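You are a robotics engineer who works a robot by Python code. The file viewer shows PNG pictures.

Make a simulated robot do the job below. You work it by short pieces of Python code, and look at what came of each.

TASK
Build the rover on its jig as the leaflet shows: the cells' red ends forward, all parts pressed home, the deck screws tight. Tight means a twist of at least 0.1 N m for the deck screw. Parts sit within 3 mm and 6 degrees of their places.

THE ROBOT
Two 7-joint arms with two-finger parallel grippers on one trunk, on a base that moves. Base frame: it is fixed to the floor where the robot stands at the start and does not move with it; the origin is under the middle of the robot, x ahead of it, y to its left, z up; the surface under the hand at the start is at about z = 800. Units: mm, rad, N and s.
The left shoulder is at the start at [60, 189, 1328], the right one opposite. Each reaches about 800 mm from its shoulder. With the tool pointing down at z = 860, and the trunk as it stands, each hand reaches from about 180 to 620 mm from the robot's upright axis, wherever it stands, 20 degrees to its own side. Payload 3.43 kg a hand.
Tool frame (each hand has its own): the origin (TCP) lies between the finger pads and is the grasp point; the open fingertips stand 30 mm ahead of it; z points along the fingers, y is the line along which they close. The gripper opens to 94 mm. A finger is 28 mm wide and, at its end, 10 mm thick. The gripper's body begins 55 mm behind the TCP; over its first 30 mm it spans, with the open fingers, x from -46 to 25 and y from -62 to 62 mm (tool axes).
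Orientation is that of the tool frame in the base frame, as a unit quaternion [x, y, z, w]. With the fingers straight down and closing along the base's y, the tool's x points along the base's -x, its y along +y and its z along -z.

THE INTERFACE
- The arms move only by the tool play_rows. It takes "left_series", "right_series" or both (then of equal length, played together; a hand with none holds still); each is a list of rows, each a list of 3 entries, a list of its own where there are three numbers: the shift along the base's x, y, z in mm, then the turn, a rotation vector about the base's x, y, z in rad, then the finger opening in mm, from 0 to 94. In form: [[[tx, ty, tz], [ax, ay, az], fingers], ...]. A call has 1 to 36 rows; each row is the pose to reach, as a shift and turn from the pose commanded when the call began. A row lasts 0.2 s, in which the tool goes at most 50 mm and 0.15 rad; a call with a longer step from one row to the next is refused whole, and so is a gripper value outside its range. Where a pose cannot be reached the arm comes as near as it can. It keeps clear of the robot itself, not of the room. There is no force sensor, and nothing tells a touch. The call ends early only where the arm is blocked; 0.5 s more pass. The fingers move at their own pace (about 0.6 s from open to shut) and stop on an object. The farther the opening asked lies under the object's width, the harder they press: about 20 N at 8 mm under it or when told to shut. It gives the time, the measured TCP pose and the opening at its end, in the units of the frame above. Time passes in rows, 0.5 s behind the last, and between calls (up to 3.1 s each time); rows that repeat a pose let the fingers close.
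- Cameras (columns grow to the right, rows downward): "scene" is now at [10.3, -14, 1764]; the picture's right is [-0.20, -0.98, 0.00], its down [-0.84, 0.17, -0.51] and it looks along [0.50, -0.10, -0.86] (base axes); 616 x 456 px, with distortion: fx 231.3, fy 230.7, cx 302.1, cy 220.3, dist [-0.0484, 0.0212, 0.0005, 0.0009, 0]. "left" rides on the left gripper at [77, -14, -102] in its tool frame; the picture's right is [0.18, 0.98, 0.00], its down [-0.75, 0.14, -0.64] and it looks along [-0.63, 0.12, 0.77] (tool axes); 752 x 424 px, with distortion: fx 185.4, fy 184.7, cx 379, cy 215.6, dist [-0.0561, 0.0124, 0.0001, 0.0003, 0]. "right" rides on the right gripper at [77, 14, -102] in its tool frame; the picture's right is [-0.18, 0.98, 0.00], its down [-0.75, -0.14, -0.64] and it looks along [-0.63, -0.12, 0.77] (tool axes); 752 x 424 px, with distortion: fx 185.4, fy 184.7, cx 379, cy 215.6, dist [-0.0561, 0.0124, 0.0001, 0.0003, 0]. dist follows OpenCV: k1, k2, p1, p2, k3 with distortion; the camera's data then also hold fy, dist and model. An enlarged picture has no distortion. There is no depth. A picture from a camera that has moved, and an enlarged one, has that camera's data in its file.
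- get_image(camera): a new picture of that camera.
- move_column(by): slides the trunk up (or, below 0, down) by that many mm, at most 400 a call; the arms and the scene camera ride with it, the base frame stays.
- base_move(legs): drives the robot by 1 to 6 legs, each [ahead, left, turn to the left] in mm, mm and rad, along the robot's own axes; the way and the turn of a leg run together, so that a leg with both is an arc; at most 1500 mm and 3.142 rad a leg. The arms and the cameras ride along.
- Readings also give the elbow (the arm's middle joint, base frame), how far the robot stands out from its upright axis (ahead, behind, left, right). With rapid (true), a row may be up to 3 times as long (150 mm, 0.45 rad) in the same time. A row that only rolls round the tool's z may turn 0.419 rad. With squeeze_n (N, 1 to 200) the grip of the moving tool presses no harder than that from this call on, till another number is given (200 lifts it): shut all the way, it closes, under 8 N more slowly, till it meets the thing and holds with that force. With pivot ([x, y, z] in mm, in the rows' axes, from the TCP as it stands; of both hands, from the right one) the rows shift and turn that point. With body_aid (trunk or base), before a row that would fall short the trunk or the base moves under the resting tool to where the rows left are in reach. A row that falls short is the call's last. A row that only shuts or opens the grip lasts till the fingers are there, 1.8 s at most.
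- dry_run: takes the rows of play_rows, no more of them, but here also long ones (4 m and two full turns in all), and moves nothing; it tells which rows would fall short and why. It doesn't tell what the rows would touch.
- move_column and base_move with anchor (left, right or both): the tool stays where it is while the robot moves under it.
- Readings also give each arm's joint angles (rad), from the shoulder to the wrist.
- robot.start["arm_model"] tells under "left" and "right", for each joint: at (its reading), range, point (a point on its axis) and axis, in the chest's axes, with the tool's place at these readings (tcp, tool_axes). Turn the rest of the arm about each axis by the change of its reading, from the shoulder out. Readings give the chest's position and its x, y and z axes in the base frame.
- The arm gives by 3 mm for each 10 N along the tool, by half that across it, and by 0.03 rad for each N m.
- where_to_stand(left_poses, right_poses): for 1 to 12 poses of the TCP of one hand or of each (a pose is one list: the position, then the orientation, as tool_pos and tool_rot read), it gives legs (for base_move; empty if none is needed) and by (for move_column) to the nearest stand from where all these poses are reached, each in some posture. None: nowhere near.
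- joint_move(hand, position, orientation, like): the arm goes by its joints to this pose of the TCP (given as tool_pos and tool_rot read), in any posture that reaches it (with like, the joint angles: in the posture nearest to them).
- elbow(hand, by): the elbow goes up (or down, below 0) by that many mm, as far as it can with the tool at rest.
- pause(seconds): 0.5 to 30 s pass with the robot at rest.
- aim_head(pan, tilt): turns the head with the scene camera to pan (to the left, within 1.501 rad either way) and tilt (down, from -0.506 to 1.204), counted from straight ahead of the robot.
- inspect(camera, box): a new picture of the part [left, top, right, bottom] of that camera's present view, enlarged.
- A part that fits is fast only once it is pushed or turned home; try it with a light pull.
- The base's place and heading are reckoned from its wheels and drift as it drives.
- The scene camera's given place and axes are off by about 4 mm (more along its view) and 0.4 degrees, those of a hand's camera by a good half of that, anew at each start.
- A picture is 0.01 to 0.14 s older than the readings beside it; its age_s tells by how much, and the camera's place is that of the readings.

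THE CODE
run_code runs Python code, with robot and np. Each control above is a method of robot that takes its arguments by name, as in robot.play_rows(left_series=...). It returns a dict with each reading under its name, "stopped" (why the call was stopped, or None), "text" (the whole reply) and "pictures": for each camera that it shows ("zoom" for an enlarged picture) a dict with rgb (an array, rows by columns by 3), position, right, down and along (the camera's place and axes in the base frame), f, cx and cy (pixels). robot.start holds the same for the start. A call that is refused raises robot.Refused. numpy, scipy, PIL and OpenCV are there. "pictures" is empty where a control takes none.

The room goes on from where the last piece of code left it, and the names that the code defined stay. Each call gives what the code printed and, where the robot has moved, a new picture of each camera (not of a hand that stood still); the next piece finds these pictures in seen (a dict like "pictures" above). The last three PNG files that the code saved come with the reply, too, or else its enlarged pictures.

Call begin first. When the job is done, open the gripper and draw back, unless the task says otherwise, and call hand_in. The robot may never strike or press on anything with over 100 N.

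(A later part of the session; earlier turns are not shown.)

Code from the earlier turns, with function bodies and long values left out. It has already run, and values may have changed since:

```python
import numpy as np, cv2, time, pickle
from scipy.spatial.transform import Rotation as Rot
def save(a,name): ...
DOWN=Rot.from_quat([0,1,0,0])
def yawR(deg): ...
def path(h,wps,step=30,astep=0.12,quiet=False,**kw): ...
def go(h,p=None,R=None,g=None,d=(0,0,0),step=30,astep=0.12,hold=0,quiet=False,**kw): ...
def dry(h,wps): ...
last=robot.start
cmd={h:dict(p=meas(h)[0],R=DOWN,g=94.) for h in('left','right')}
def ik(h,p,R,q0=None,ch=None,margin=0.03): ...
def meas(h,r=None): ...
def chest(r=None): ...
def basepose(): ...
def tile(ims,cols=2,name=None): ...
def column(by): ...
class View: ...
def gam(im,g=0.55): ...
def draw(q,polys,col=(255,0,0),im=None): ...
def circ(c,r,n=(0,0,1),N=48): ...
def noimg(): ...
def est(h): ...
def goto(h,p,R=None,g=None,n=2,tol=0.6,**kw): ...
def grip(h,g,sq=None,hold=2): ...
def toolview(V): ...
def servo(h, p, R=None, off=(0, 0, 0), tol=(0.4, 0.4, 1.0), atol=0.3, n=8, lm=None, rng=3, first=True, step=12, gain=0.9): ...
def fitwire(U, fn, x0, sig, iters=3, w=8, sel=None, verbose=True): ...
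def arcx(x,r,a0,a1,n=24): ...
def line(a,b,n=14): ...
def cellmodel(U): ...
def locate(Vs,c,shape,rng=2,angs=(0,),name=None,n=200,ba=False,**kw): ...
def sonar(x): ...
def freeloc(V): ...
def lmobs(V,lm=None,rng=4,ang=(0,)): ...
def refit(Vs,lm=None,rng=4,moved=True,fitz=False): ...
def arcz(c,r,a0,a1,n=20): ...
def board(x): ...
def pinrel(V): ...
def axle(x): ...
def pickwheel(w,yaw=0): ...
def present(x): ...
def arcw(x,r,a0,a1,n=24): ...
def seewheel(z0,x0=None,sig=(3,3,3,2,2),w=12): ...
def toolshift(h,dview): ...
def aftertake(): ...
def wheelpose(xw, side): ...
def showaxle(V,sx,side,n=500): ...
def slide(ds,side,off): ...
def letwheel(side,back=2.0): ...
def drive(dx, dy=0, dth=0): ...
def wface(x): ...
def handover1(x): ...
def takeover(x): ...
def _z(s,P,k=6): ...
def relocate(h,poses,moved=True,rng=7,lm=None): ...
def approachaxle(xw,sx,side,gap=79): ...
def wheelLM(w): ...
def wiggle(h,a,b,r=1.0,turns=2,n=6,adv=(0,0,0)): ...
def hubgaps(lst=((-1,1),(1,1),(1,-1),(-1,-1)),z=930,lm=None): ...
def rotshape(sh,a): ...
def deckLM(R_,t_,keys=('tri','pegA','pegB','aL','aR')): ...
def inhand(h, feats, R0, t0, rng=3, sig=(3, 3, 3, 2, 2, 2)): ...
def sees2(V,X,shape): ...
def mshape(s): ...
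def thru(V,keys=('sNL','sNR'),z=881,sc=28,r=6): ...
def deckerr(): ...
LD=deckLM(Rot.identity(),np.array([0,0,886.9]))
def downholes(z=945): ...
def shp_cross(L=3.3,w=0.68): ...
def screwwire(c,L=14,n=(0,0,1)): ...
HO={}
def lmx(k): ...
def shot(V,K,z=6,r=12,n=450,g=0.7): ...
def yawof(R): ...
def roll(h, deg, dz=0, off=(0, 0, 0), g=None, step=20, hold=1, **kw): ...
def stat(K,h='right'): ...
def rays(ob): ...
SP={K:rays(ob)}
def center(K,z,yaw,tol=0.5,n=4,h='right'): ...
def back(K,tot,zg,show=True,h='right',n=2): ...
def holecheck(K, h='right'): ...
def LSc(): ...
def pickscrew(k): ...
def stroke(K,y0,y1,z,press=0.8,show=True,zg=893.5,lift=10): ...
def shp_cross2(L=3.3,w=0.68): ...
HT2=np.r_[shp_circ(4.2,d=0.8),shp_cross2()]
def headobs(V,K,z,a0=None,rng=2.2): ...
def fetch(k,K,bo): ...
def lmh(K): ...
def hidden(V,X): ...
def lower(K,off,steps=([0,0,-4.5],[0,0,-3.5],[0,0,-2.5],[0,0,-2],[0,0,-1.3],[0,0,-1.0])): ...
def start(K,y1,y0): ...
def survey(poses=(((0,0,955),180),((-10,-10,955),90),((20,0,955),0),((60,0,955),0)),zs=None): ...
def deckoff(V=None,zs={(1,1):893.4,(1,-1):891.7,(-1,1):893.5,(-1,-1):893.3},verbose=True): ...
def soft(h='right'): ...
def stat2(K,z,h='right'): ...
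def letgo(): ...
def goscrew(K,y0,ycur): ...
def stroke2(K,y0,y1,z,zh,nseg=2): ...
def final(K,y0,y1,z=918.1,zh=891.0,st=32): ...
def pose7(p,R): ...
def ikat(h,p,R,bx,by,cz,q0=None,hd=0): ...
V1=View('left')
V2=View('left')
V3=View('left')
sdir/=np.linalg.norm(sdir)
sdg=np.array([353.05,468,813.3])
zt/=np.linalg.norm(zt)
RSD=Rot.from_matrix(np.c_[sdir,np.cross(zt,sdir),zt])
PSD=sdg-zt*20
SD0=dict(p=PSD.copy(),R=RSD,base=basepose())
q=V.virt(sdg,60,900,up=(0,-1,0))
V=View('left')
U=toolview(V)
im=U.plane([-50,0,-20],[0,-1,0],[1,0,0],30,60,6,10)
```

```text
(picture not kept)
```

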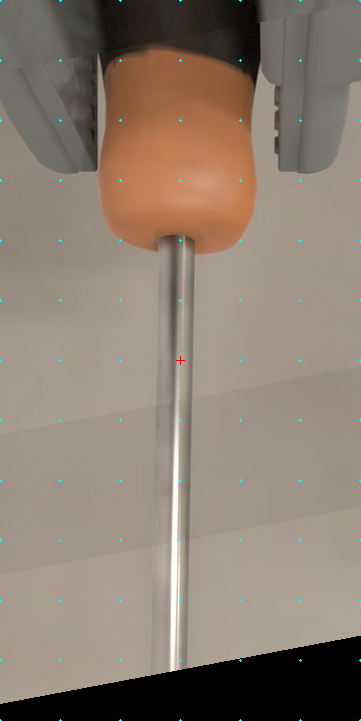

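```python
path('left',[dict(p=[300,460,1050],R=yawR(-90)),dict(p=[270,455,1125]),dict(p=[200,455,1160]),dict(p=[95,450,1182])],free=False,step=20)
print(last['left_finger_gap'],last['left_joint angles'])
drive(-218,-195,0)
print(basepose(),chest()[0],meas('left')[0],meas('right')[0],last['left_finger_gap'])
```

```text
left meas [  93.94  450.09 1182.76] err [-1.06  0.09  0.76] roterr(deg) [-0.34 -0.13 -0.08] gap 30.8 stopped None t 1912.1
30.8 [0.208, -0.227, 0.209, 2.288, 0.005, 0.871, -1.81]
drive None (array([-395.12,   14.43]), np.float64(0.022134387838256886)) [-116.74  259.31 1181.86] [ -57.31 -234.15 1100.76]
(array([-395.12,   14.43]), np.float64(0.022134387838256886)) [-391.98   18.9  1221.06] [-116.74  259.31 1181.86] [ -57.31 -234.15 1100.76] 30.8
at 1914 s; pictures: scene, right, left
```

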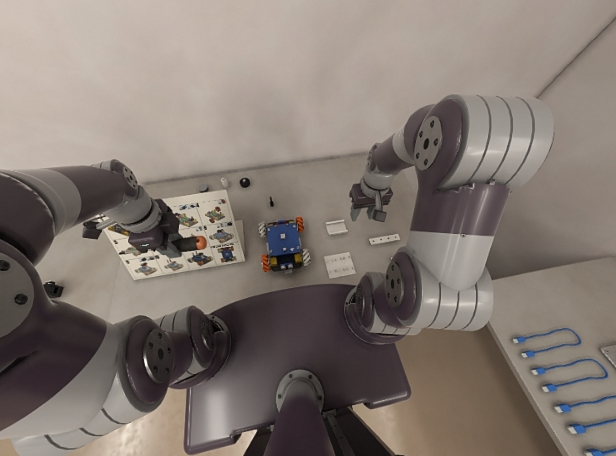

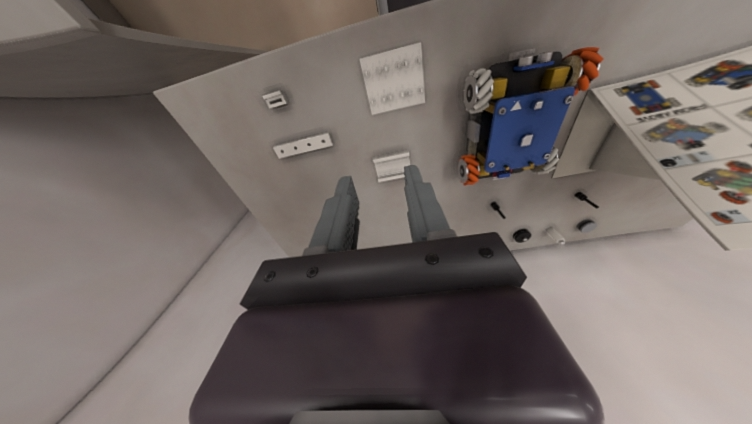

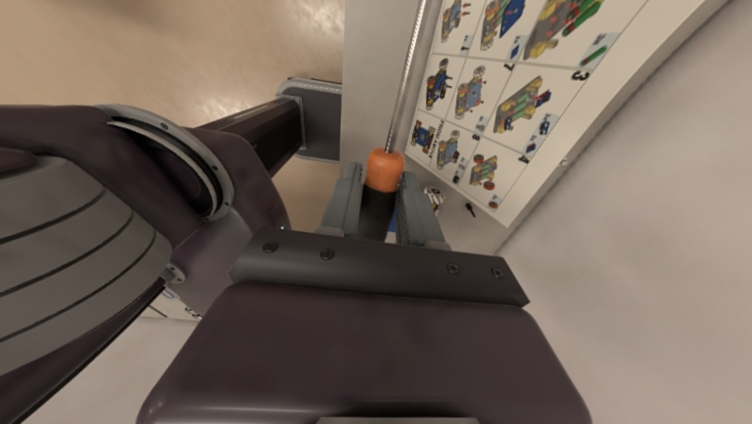

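```python
RL=Rot.from_euler('x',-45,degrees=True)*yawR(-90); RR=Rot.from_euler('x',45,degrees=True)*DOWN
PL=np.array([-15,-90,1075.]); sd=RL.apply([1,0,0]); AX=PL+RL.apply([0,0,20]); print(sd,RR.apply([0,0,1]),AX+sd*132)
PR=AX-57*sd
for h,p,R in [('left',PL,RL),('right',PR,RR),('right',PR-80*sd,RR)]:
    print(h,ik(h,p,R))
dry('left',[dict(p=[-60,150,1170],R=yawR(-90)),dict(p=[-20,0,1110],R=Rot.from_euler('x',-25,degrees=True)*yawR(-90)),dict(p=PL,R=RL)])
dry('right',[dict(p=PR-110*sd,R=RR),dict(p=PR)])
```

```text
[-0.    0.71 -0.71] [ 0.    0.71 -0.71] [-15.   -10.8  967.52]
left (array([-0.47,  0.27,  0.7 ,  1.65,  1.42,  0.7 , -2.36]), np.float64(0.0009096598033655822), np.float64(9.077853292658707e-06))
right (array([ 0.37,  0.62, -0.21,  2.33,  0.94,  0.93, -1.12]), np.float64(5.451899729604159), np.float64(0.05667626825479613))
right (array([ 0.48,  0.45, -0.21,  2.33,  0.81,  0.93, -1.02]), np.float64(23.107552738356475), np.float64(0.20798050236624113))
every row is in reach
right hand would fall short: row 1, 2 (row 1: joint 6 at its end (1 is at the shoulder); short by 41.0 mm and 0.367 rad; another posture of the arm reaches the last pose; with body_aid the robot looks for a place from which the rows are in reach)
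at 1914 s; pictures: scene
```

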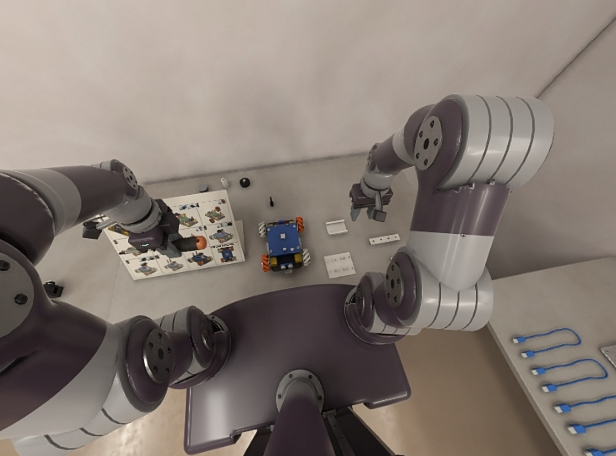

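```python
bx,by=basepose()[0]
for cz in (1220,1300):
  for tl in (25,32,40):
    for y in (-120,-70,-20):
        RL=Rot.from_euler('x',tl-90,degrees=True)*yawR(-90); RR=Rot.from_euler('x',tl,degrees=True)*DOWN
        PL=np.array([-15,y,1070.]); sd=RL.apply([1,0,0]); AX=PL+RL.apply([0,0,20]); PR=AX-57*sd
        a=ikat('left',PL,RL,bx,by,cz,q0=[-0.47,0.27,0.7,1.65,1.42,0.7,-2.36]); b=ikat('right',PR,RR,bx,by,cz,q0=[0.2,0.5,0,2.2,0.8,0.8,-1]); c=ikat('right',PR-65*sd,RR,bx,by,cz,q0=[0.2,0.5,0,2.2,0.8,0.8,-1])
        print(cz,tl,y,'L',a[0],a[1],'R',b[0][4:6],b[1],c[0][4:6],c[1],'tip',(AX+132*sd).round(0))
```

```text
1220 25 -120 L [-0.43 -0.08  1.63  0.9   1.6   0.93 -2.36] 2.3 R [0.61 0.8 ] 0.0 [0.51 0.93] 6.3 tip [-15. -82. 942.]
1220 25 -70 L [-0.33 -0.14  1.51  1.16  1.57  0.93 -2.47] 5.9 R [0.68 0.74] 0.0 [0.54 0.93] 1.1 tip [-15. -32. 942.]
1220 25 -20 L [-0.2   0.1   1.02  1.62  1.57  0.93 -2.69] 7.1 R [0.73 0.68] 0.0 [0.58 0.88] 0.0 tip [-15.  18. 942.]
1220 32 -120 L [-0.44  0.31  0.83  1.56  1.7   0.88 -2.61] 0.0 R [0.71 0.88] 0.0 [0.63 0.93] 11.4 tip [-15. -67. 947.]
1220 32 -70 L [-0.31  0.16  1.01  1.52  1.57  0.93 -2.59] 0.4 R [0.81 0.81] 0.0 [0.67 0.93] 5.5 tip [-15. -17. 947.]
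1220 32 -20 L [-0.19  0.43  0.46  1.96  1.57  0.93 -2.8 ] 1.8 R [0.9  0.75] 0.0 [0.72 0.93] 0.0 tip [-15.  33. 947.]
1220 40 -120 L [-0.48  0.3   0.75  1.59  1.57  0.75 -2.46] 0.0 R [0.82 0.93] 3.3 [0.74 0.93] 17.9 tip [-15. -50. 956.]
1220 40 -70 L [-0.35  0.24  0.78  1.66  1.51  0.8  -2.52] 0.0 R [0.91 0.91] 0.0 [0.8  0.93] 11.5 tip [-15.  -0. 956.]
1220 40 -20 L [-0.21  0.21  0.79  1.72  1.41  0.86 -2.58] 0.0 R [1.03 0.84] 0.0 [0.87 0.93] 5.3 tip [-15.  50. 956.]
1300 25 -120 L [-0.43  0.22  1.63  0.75  1.7   0.93 -2.54] 2.5 R [0.81 0.61] 0.0 [0.61 0.78] 0.0 tip [-15. -82. 942.]
1300 25 -70 L [-0.33  0.12  1.63  0.91  1.64  0.93 -2.6 ] 5.3 R [0.92 0.56] 0.0 [0.69 0.72] 0.0 tip [-15. -32. 942.]
1300 25 -20 L [-0.2   0.1   1.51  1.13  1.57  0.93 -2.69] 7.1 R [1.03 0.52] 0.0 [0.76 0.66] 0.0 tip [-15.  18. 942.]
1300 32 -120 L [-0.44  0.52  0.91  1.41  1.81  0.91 -2.79] 0.0 R [0.88 0.71] 0.0 [0.69 0.87] 0.0 tip [-15. -67. 947.]
1300 32 -70 L [-0.31  0.19  1.47  1.02  1.57  0.93 -2.6 ] 0.4 R [1.02 0.66] 0.0 [0.79 0.8 ] 0.0 tip [-15. -17. 947.]
1300 32 -20 L [-0.19  0.32  1.12  1.41  1.57  0.93 -2.8 ] 1.7 R [1.16 0.62] 0.0 [0.9  0.74] 0.0 tip [-15.  33. 947.]
1300 40 -120 L [-0.48  0.47  0.88  1.43  1.73  0.76 -2.67] 0.0 R [0.93 0.83] 0.0 [0.77 0.93] 3.2 tip [-15. -50. 956.]
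1300 40 -70 L [-0.35  0.42  0.91  1.5   1.65  0.81 -2.74] 0.0 R [1.08 0.78] 0.0 [0.87 0.91] 0.0 tip [-15.  -0. 956.]
1300 40 -20 L [-0.21  0.39  0.92  1.56  1.55  0.85 -2.79] 0.0 R [1.24 0.74] 0.0 [1.   0.84] 0.0 tip [-15.  50. 956.]
at 1914 s; pictures: none, as the robot has not moved
```

```python
column(90)
tl=40; RL=Rot.from_euler('x',tl-90,degrees=True)*yawR(-90); RR=Rot.from_euler('x',tl,degrees=True)*DOWN
PL=np.array([-15,-70,1060.]); sd=RL.apply([1,0,0]); AX=PL+RL.apply([0,0,20]); PR=AX-57*sd
print(chest()[0],cmd['right']['p'],cmd['left']['p'])
go('right',p=PR-65*sd+[0,-70,-10],R=Rot.from_euler('x',25,degrees=True)*DOWN,g=60,free=False)
path('left',[dict(p=[-60,150,1200],R=yawR(-90)),dict(p=[-20,20,1110],R=Rot.from_euler('x',-28,degrees=True)*yawR(-90)),dict(p=PL,R=RL)],free=False,step=25,astep=0.1)
eL=goto('left',PL,RL,n=2,free=False)
eR=goto('right',PR-65*sd,RR,n=2,free=False)
print(last['left_joint angles'],last['right_joint angles'],chest()[0])
V=View('right'); V.cover([AX+sd*s for s in (-70,-40,0,40,100)],5,40)
q=V.virt(AX-20*sd,70,800,up=sd*-1)
save(draw(q,[[AX-75*sd,AX+132*sd],circ(AX-65*sd,16,sd),circ(AX-30*sd,16,sd)],im=gam(q,0.7)),'a.png')
```

```text
None [-393.51   17.88 1312.16] [-119.66  257.44 1273.56] [ -58.53 -235.64 1190.36]
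[-393.51   17.88 1312.16] [ -58.53 -235.64 1190.36] [-119.66  257.44 1273.56]
right meas [ -17.29 -233.87 1130.36] err [-2.29 -0.13 -0.24] roterr(deg) [-0.06 -0.09 -0.25] gap 60.2 stopped None t 1917.6
left meas [ -14.29  -72.64 1060.86] err [ 0.71 -2.64  0.86] roterr(deg) [ 0.22 -0.04  0.2 ] gap 30.3 stopped None t 1921.8
left at [ -14.19  -70.43 1061.95] off [ 0.81 -0.43  1.95] rot [0.24 0.06 0.12] gap 30.3
right at [ -14.3  -164.87 1139.81] off [ 0.7  -1.13 -0.79] rot [ 0.04 -0.15 -0.22] gap 60.2
[-0.377, 0.478, 0.942, 1.436, 1.679, 0.801, -2.77] [0.398, 0.262, 0.714, 1.731, 0.845, 0.93, -1.061] [-393.53   15.74 1314.26]
at 1929 s; pictures: scene, right, left, n.png, a.png
```

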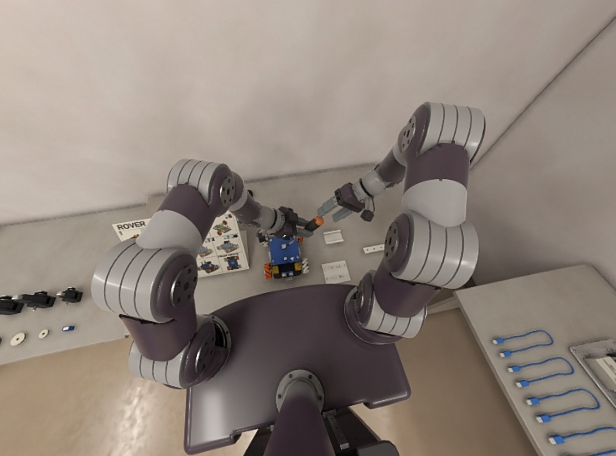

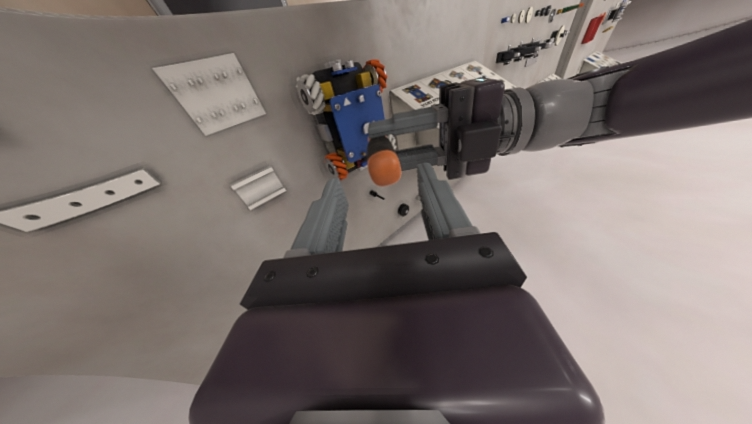

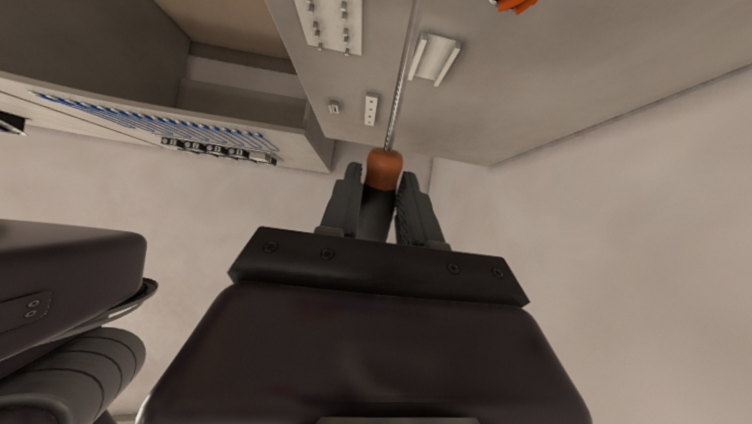

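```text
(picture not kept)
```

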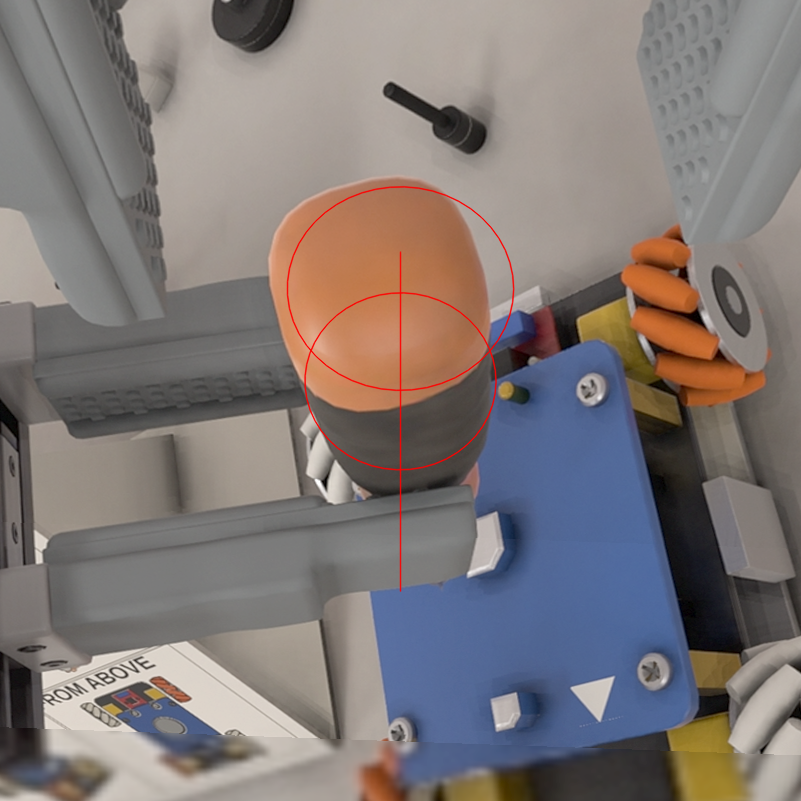

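```python
Va=V
go('right',d=np.array([-55,0,0])+12*sd,free=False)
Vb=View('right'); Vb.cover([AX+sd*s for s in (-70,-40,-10,20,50,80,110,132)],6,50)
VL=View('left'); VL.cover([AX+sd*s for s in (20,40,60,80,100)],6,50)
nn=RR.apply([0,1,0])
i1=Vb.plane(AX+25*sd,sd,nn,115,28,8,10)
i2=VL.plane(AX+25*sd,sd,[1,0,0],115,28,8,10)
tile([gam(i1,0.7),gam(i2,0.7)],1,'a.png'); print(VL.p-PL,VL.gap)
```

```text
right meas [ -67.73 -155.49 1130.66] err [1.58 1.67 0.04] roterr(deg) [-0.15  0.33 -0.06] gap 60.2 stopped None t 1930.3
[ 0.73 -0.31  2.05] 30.3
at 1931 s; pictures: scene, right, n.png, a.png
```

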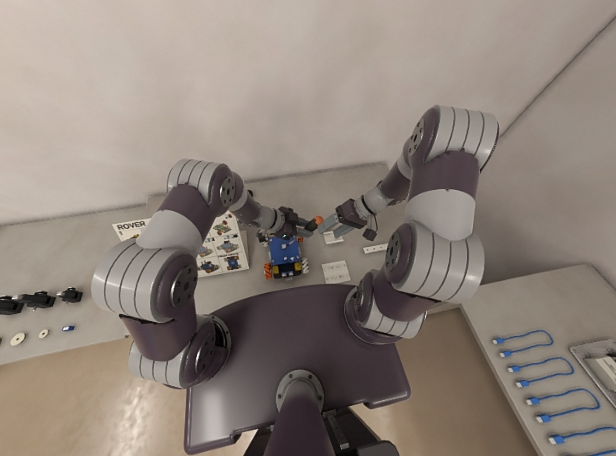

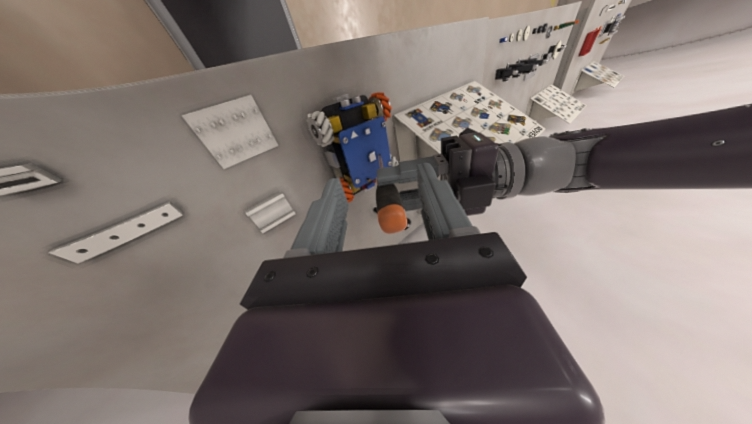

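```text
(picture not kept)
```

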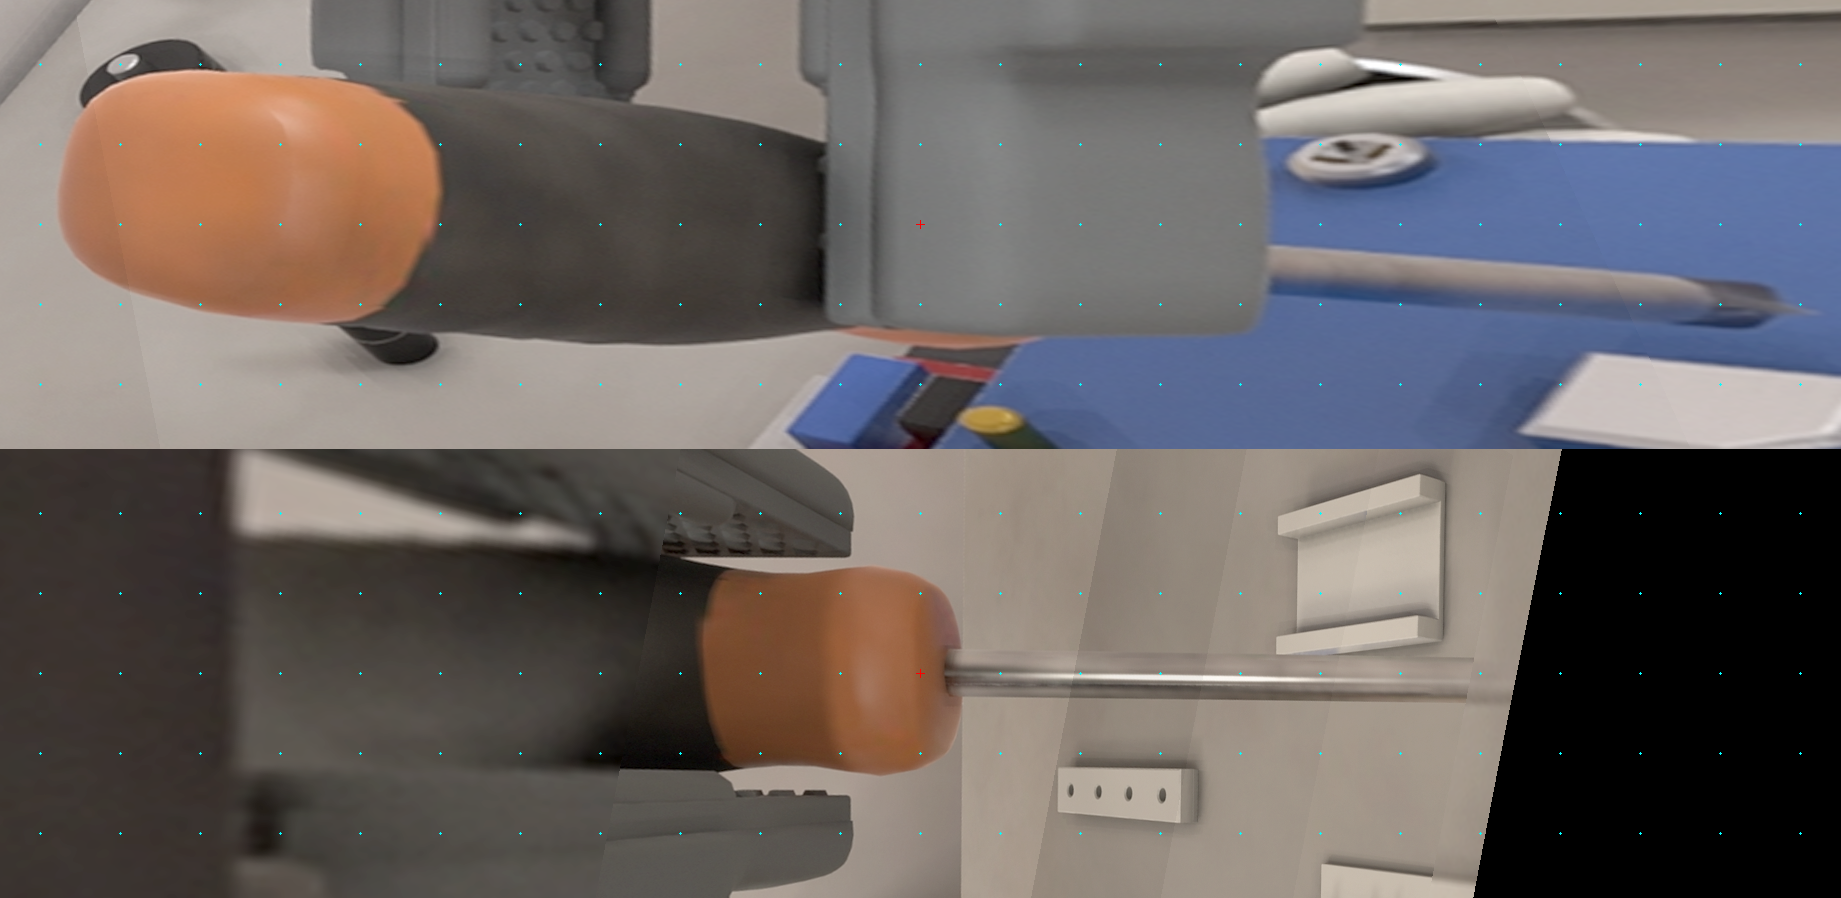

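```python
RR2=Rot.from_euler('x',35.2,degrees=True)*DOWN; sd2=RR2.apply([0,0,1]); AX2=AX-4*sd+[0.3,0,0]
PR2=AX2-53*sd2
go('right',p=PR2-62*sd2,R=RR2,free=False,quiet=True)
goto('right',PR2-55*sd2,RR2,n=0,free=False)
goto('right',PR2,RR2,n=1,free=False,step=15)
V=View('right'); V.cover([AX2+sd2*s for s in (-70,-40,-10,132)],5,40)
U=toolview(V)
save(gam(U.plane([0,0,-30],[0,-1,0],[0,0,1],45,75,6,10),0.7),'a.png')
```

```text
right at [ -14.77 -149.14 1139.95] off [-0.07  1.01  1.49] rot [-0.08  0.25 -0.2 ] gap 60.2
right at [ -13.92 -119.53 1094.14] off [ 0.78 -1.08  0.62] rot [-0.03 -0.07  0.01] gap 60.2
at 1937 s; pictures: scene, right, n.png, a.png
```

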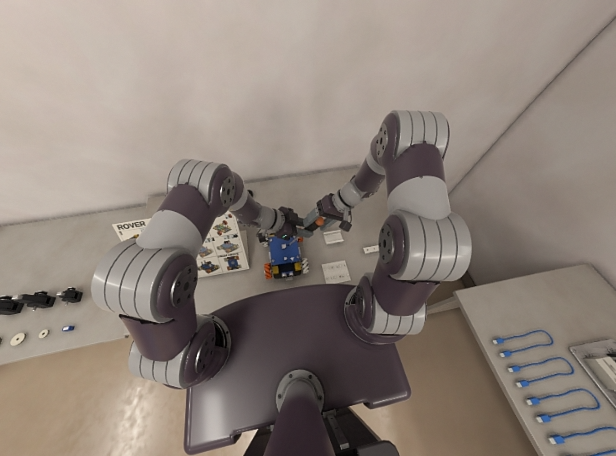

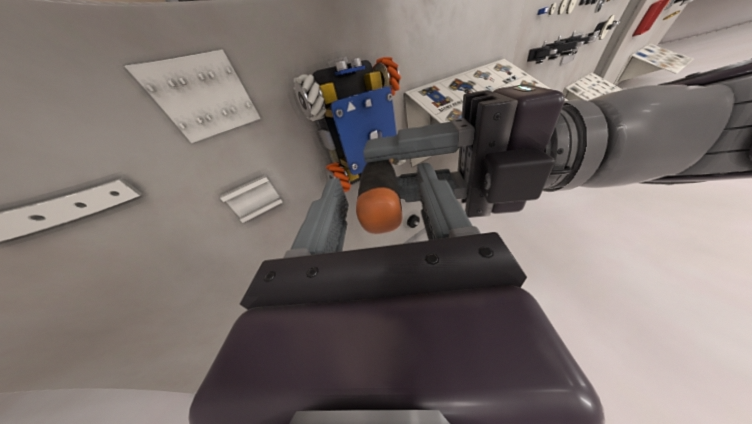

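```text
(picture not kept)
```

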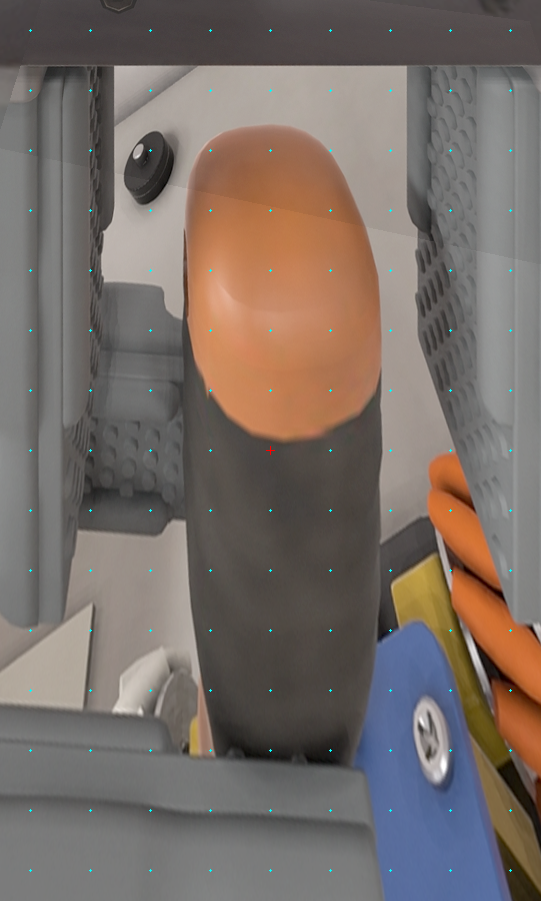

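```python
go('right',d=-1.5*RR2.apply([0,1,0])+[-0.6,0,0],quiet=True,free=False,check=False)
print(soft('right'))
HOV=dict(PL=est('left'),PR=est('right')); print(HOV['PL'][0],HOV['PR'][0])
go('left',g=60,hold=2,quiet=True,free=False,check=False); print(last['left_finger_gap'],last['right_finger_gap'])
go('left',d=-RL.apply([0,0,1])*65,step=20,free=False)
V=View('right'); tipg=V.p+V.R.apply([0,0,189]); V.cover([V.p+V.R.apply([0,0,s]) for s in (100,150,189)],6,40)
VL=View('left'); VL.cover([V.p+V.R.apply([0,0,s]) for s in (90,120,150,180)],6,40)
U=toolview(V)
i1=U.plane([0,0,-120],[0,0,-1],[0,1,0],85,20,10,10)
i2=VL.plane(V.p+V.R.apply([0,0,120]),V.R.apply([0,0,1]),V.R.apply([-1,0,0]),85,20,10,10)
tile([gam(i1,0.7),gam(i2,0.7)],1,'a.png')
```

```text
(29.5, 28.6)
[ -14.97  -70.97 1059.87] [ -14.34 -120.82 1093.95]
60.2 28.6
left meas [ -14.97  -19.28 1101.06] err [-0.78  1.36 -2.67] roterr(deg) [0.34 0.05 0.23] gap 60.2 stopped None t 1944.4
at 1945 s; pictures: scene, right, left, n.png, a.png
```

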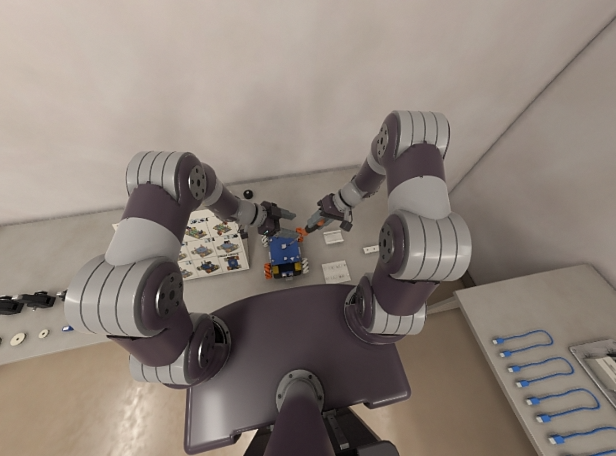

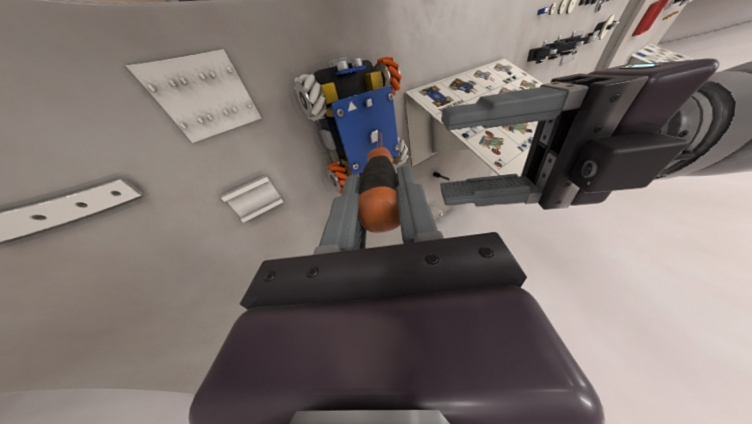

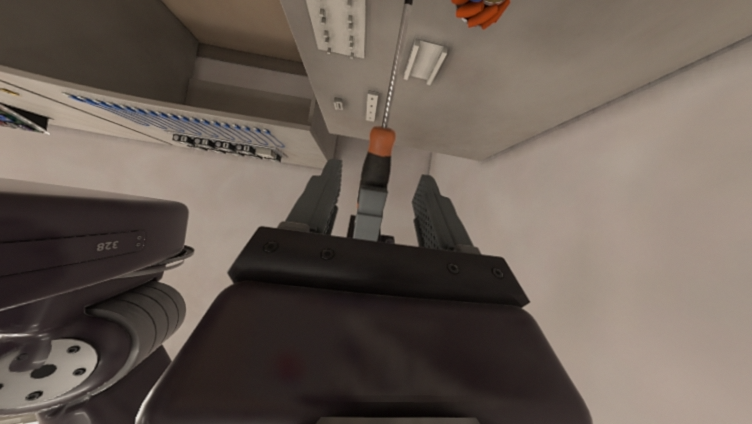

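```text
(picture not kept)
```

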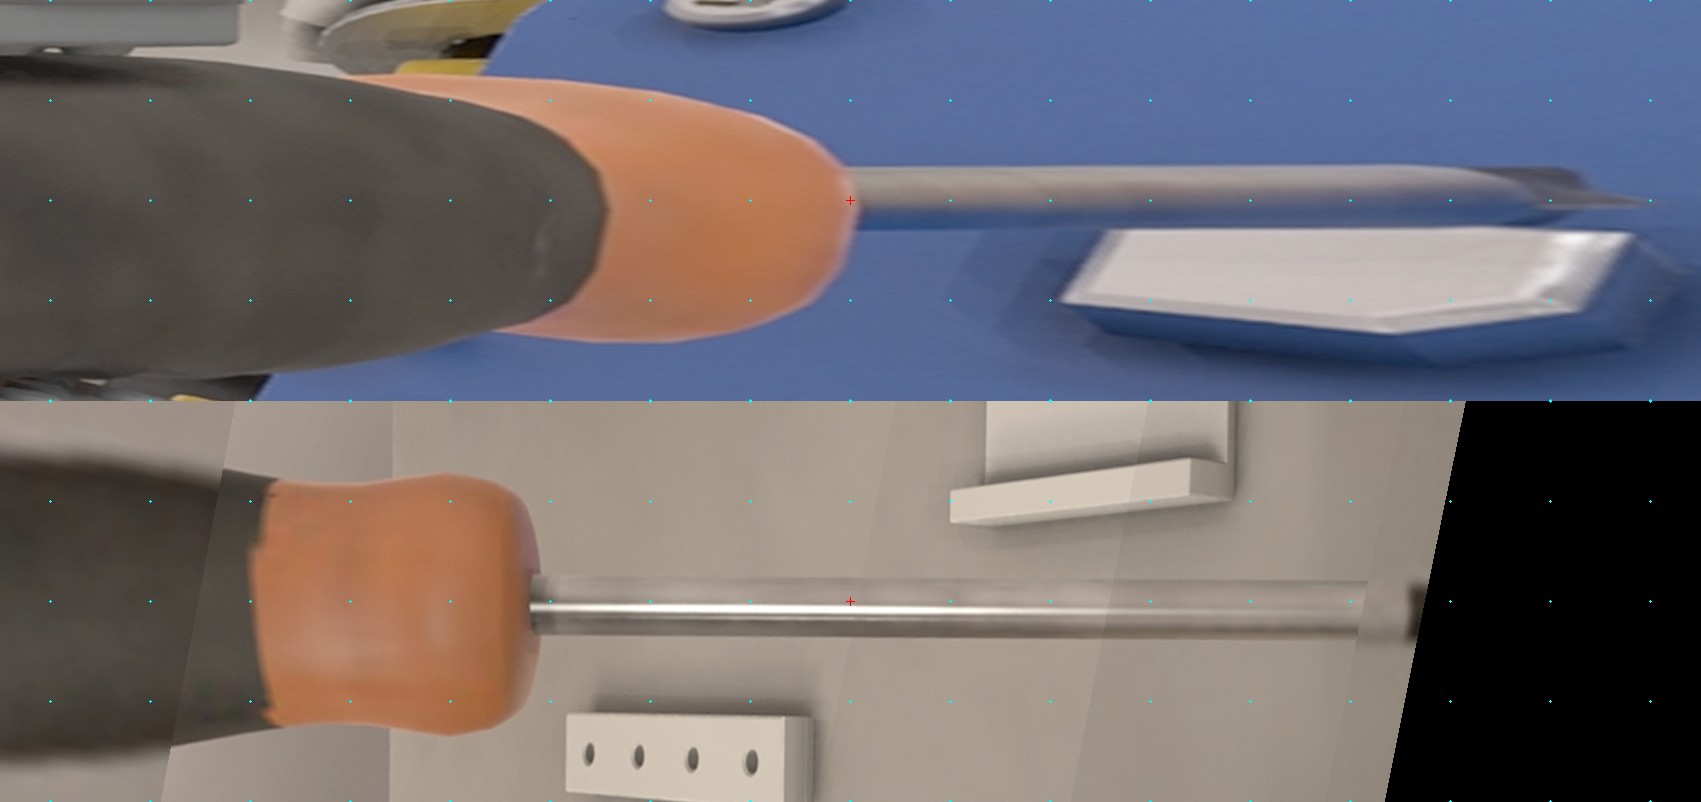

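```python
go('left',d=[0,25,0],g=90,quiet=True,free=False)
go('right',p=[-15,-150,1150],R=Rot.from_euler('x',18,degrees=True)*DOWN,free=False,quiet=True,step=20,astep=0.08)
go('right',p=[-15,-135,1175],R=DOWN,free=False,step=20,astep=0.08)
go('left',p=[-5,-70,1030],R=RL,free=False)
def tipviews():
    V=View('right'); c=V.p+V.R.apply([0,0,184]); V.cover([c],6,80)
    VL=View('left'); VL.cover([c,c+[0,0,40]],6,60)
    return V,VL
TV=[]; ims=[]
for d in (0,45,45):
    if d: roll('right',d,step=15)
    V,VL=tipviews(); TV.append((V,VL)); c=V.p+V.R.apply([0,0,180])
    a=c-VL.o; a[2]=0; a/=np.linalg.norm(a); r=np.cross(a,[0,0,1])
    ims.append(gam(VL.plane(c,r,[0,0,1],10,15,22,5),0.5)); print(yawof(V.R),VL.o-c,V.gap)
tile(ims,3,'a.png')
```

```text
right meas [ -15.79 -133.83 1174.46] err [-0.79  1.17 -0.54] roterr(deg) [-0.25 -0.21 -0.14] gap 28.6 stopped None t 1948.9
left meas [  -6.27  -67.71 1026.76] err [-1.27  2.29 -3.24] roterr(deg) [0.35 0.2  0.17] gap 90.3 stopped None t 1950.1
0.10126026985985506 [ -5.69 193.42  42.2 ] 28.6
44.904230618916806 [ -5.48 192.95  42.14] 28.6
89.86910835626647 [ -5.81 193.09  40.67] 28.6
at 1955 s; pictures: scene, right, left, n.png, a.png
```

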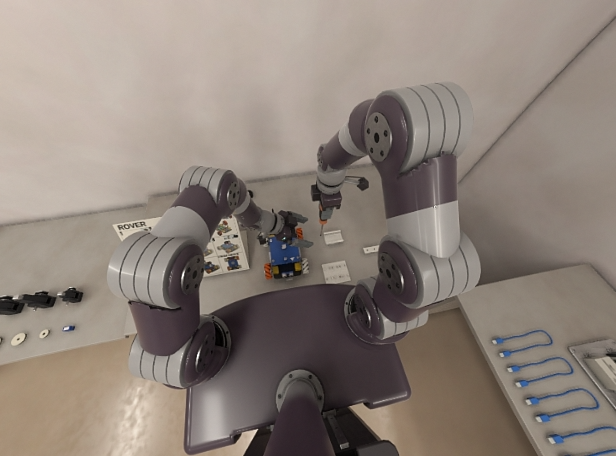

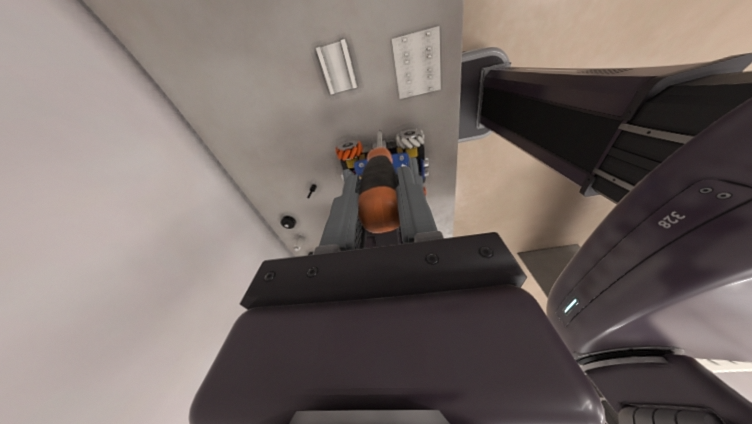

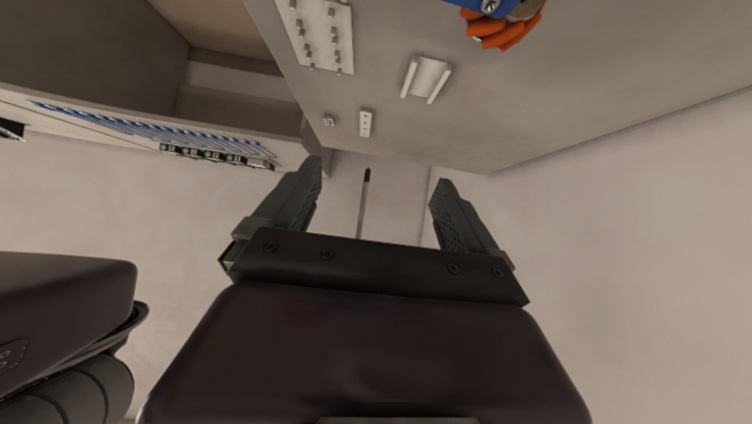

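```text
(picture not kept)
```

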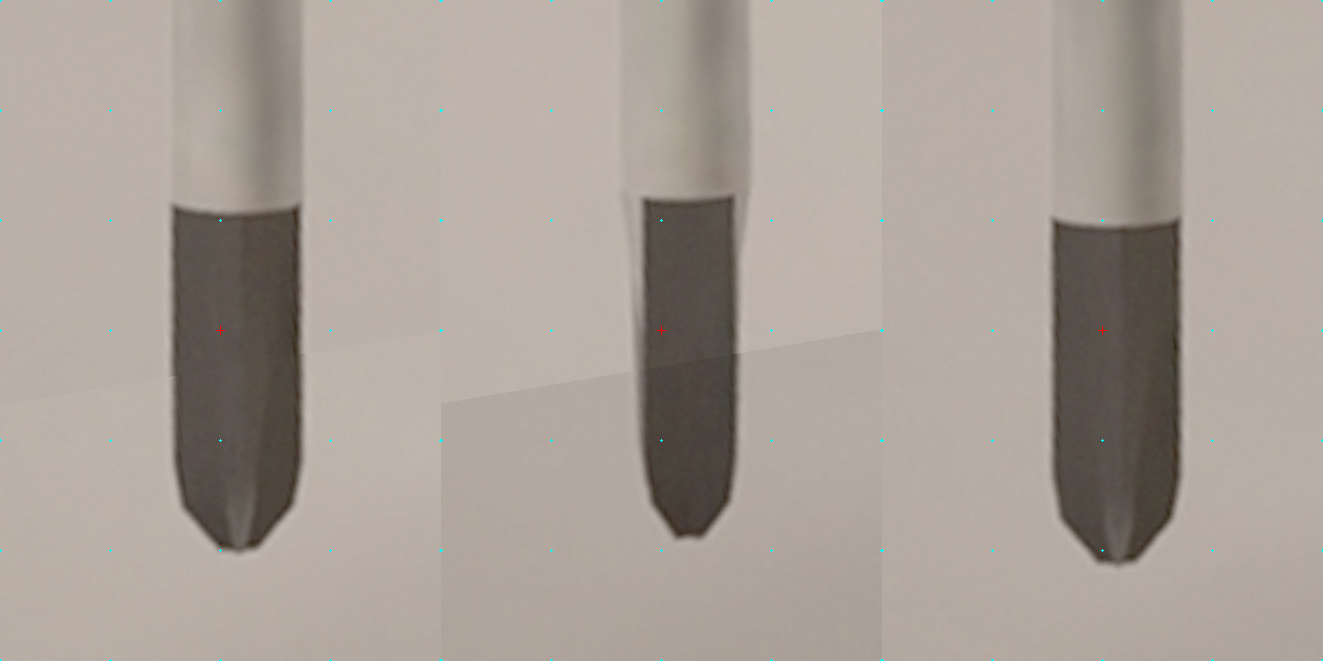

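```python
path('left',[dict(p=[-20,30,1110],R=Rot.from_euler('x',-35,degrees=True)*yawR(-90)),dict(p=[-60,180,1180],R=Rot.from_euler('x',-10,degrees=True)*yawR(-90)),dict(p=[-80,330,1200],R=yawR(-90))],free=False)
TIP=np.array([0.85,0.4,190.])
go('right',p=[0,-110,1120],R=yawR(70),free=False,quiet=True)
Vs=[]
for p,yw in [((20,-85,1105),60),((70,-30,1105),10),((30,-20,1105),40)]:
    go('right',p=p,R=yawR(yw),free=False); V=View('right'); V.cover([v[0] for v in LD.values()]+[HO[k] for k in HO],6,70); Vs.append(V)
print(last['right_joint angles'],chest()[0])
refit(Vs,lm=LD,rng=9,fitz=False)
for V in Vs:
    for k in HO:
        if V.sees(HO[k]) and not hidden(V,HO[k]):
            P,a,sc,im=headobs(V,k,890.85); print(k,P,a,round(sc,2))
save(Vs[1].top(887,(-70,70),(-65,65),5,0),'a.png'); print(SP)
```

```text
left meas [ -81.24  330.95 1198.76] err [-1.24  0.95 -1.24] roterr(deg) [-0.02 -0.16  0.17] gap 90.3 stopped None t 1958.8
right meas [  17.72  -85.45 1104.86] err [-2.28 -0.45 -0.14] roterr(deg) [ 0.05 -0.1   0.08] gap 28.6 stopped None t 1961.4
right meas [  67.25  -30.37 1103.76] err [-2.75 -0.37 -1.24] roterr(deg) [-0.11  0.    0.28] gap 28.6 stopped None t 1964.1
right meas [  29.36  -19.96 1105.16] err [-0.64  0.04  0.16] roterr(deg) [-0.31  0.28 -0.1 ] gap 28.6 stopped None t 1966.0
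[-0.374, 0.459, 0.49, 1.642, -0.005, 0.555, -0.295] [-392.96   18.08 1315.36]
refit yaw -0.4 t [-1.95  4.06  0.  ] res [0.05 0.13 0.09 0.02 0.01 0.03 0.02 0.02 0.04 0.03 0.03 0.06 0.02] [['tri', 'pegA', 'pegB'], ['tri', 'pegA', 'pegB', 'aL', 'aR'], ['tri', 'pegA', 'pegB', 'aL', 'aR']]
(1, -1) [ 43.29 -47.75 890.85] 85.0 0.12
(-1, 1) [-45.44  49.55 890.85] 64.0 0.42
(-1, -1) [-45.33 -48.23 890.85] 48.0 0.51
(1, 1) [ 44.31  49.52 890.85] 57.0 0.44
(1, -1) [ 44.37 -48.26 890.85] 52.0 0.37
(-1, 1) [-45.47  49.42 890.85] 64.0 0.58
(-1, -1) [-45.41 -48.34 890.85] 48.0 0.43
(1, 1) [ 44.19  49.51 890.85] 57.0 0.44
(1, -1) [ 44.39 -48.24 890.85] 52.0 0.45
(-1, 1) [-45.47  49.41 890.85] 64.0 0.49
(-1, -1) [-45.34 -48.29 890.85] 48.0 0.36
{(-1, -1): array([-45.54, -48.19, 890.96]), (1, 1): array([ 44.43,  49.41, 890.79]), (-1, 1): array([-45.7 ,  49.47, 890.65]), (1, -1): array([ 44.32, -48.33, 890.88])}
at 1966 s; pictures: scene, right, left, n.png, a.png
```

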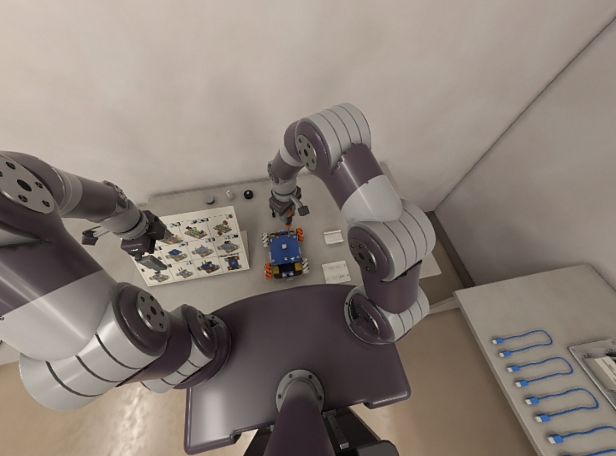

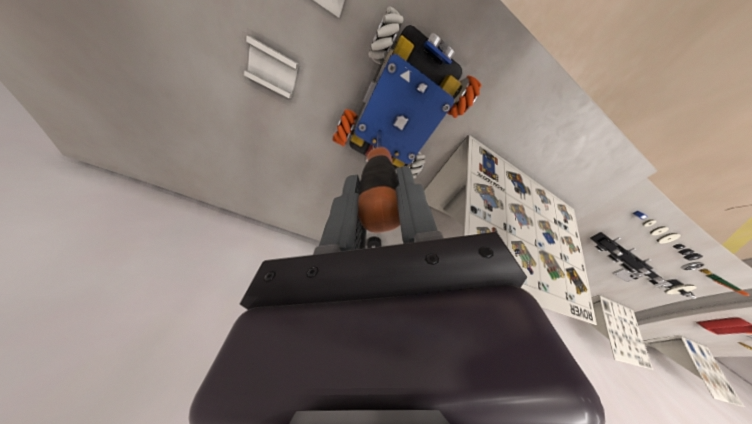

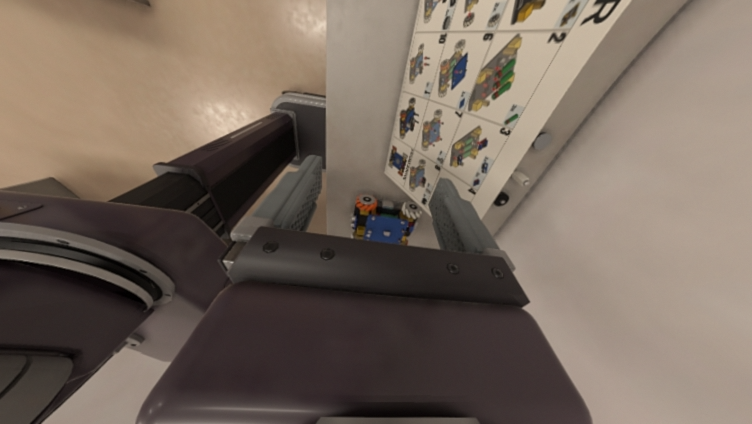

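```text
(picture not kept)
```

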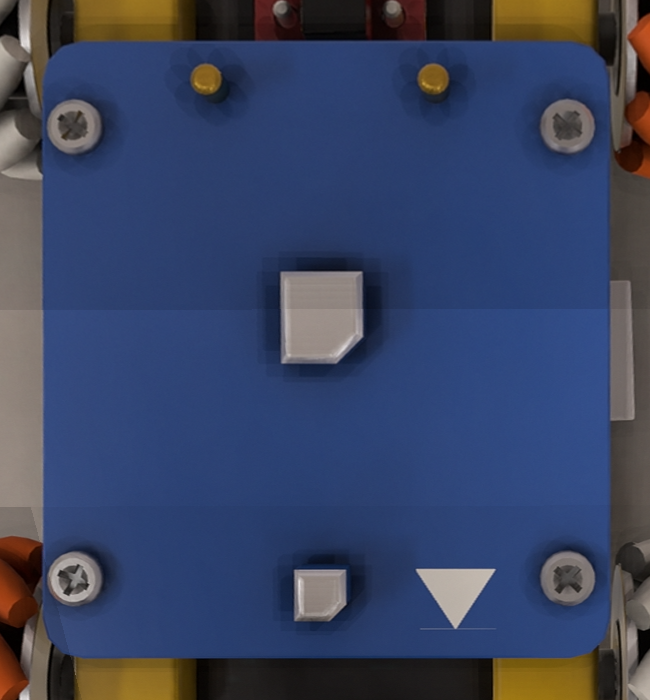

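```python
SP={(1,-1):np.array([44.37,-48.27,890.85]),(-1,1):np.array([-45.46,49.43,890.85]),(-1,-1):np.array([-45.37,-48.28,890.85]),(1,1):np.array([44.28,49.48,890.85])}
ANG={(1,-1):52.,(-1,1):64.,(-1,-1):48.,(1,1):57.}; ANG0=dict(ANG)
def rsh(sh,a):
    Rm=Rot.from_euler('z',a,degrees=True).as_matrix()[:2,:2]; return np.c_[sh[:,:2]@Rm.T,sh[:,2:]@Rm.T]
def lms(K=None):
    d=dict(LD); d.update({'S%d%d'%k:(SP[k],rsh(HT2,ANG[k]),0.33) for k in SP if k!=K}); return d
def tipshot(V,K,n=400,r=9):
    V.cover([SP[K]],6,80); q=V.virt(SP[K],r,n,up=V.R.apply([-1,0,0])); t=V.p+V.R.apply(TIP)
    return draw(q,[circ(t+[0,0,15.5],2.95),circ(SP[K],5.3)],im=gam(q,0.6))
K=(1,-1)
grip('right',0,10)
go('right',p=SP[K]+[0,0,205],R=yawR(ANG[K]),free=False,quiet=True)
V=servo('right',SP[K]+[0,0,2.5],yawR(ANG[K]),off=TIP,lm=lms(K),tol=(0.3,0.3,1),atol=0.5,n=10)
save(tipshot(V,K,700),'a.png')
```

```text
right gap 29.1
servo 10 err [0.29 0.21 0.46] rot [-0.17 -0.13 -0.01] tcp [  45.06  -47.08 1083.81] loc {'tri': 0.66, 'pegA': 0.62, 'pegB': 0.63, 'aL': 0.5, 'aR': 0.5, 'S-11': 0.5, 'S-1-1': 0.46, 'S11': 0.44} gap 29.1
at 1979 s; pictures: scene, right, n.png, a.png
```

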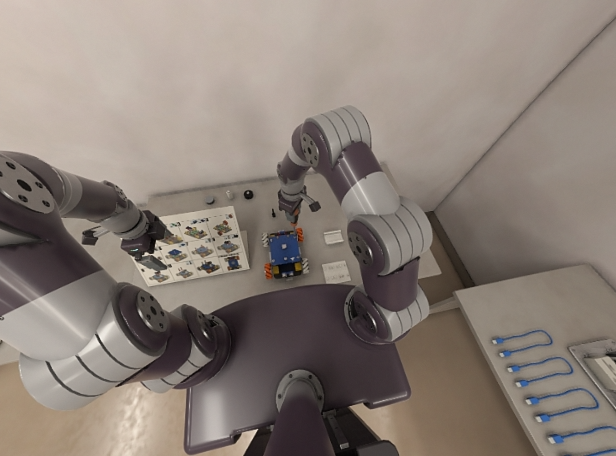

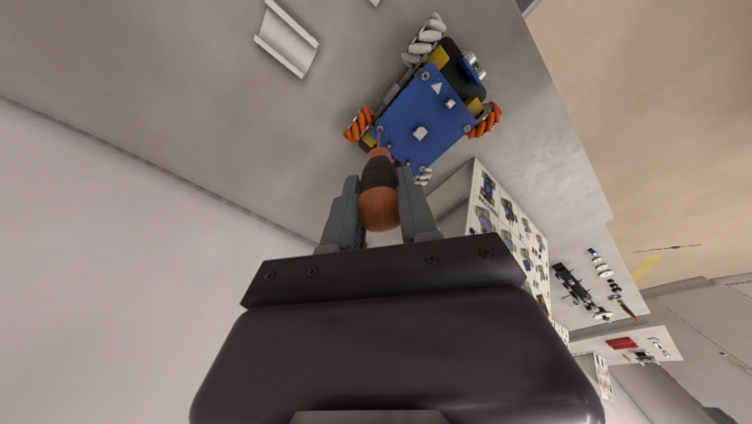

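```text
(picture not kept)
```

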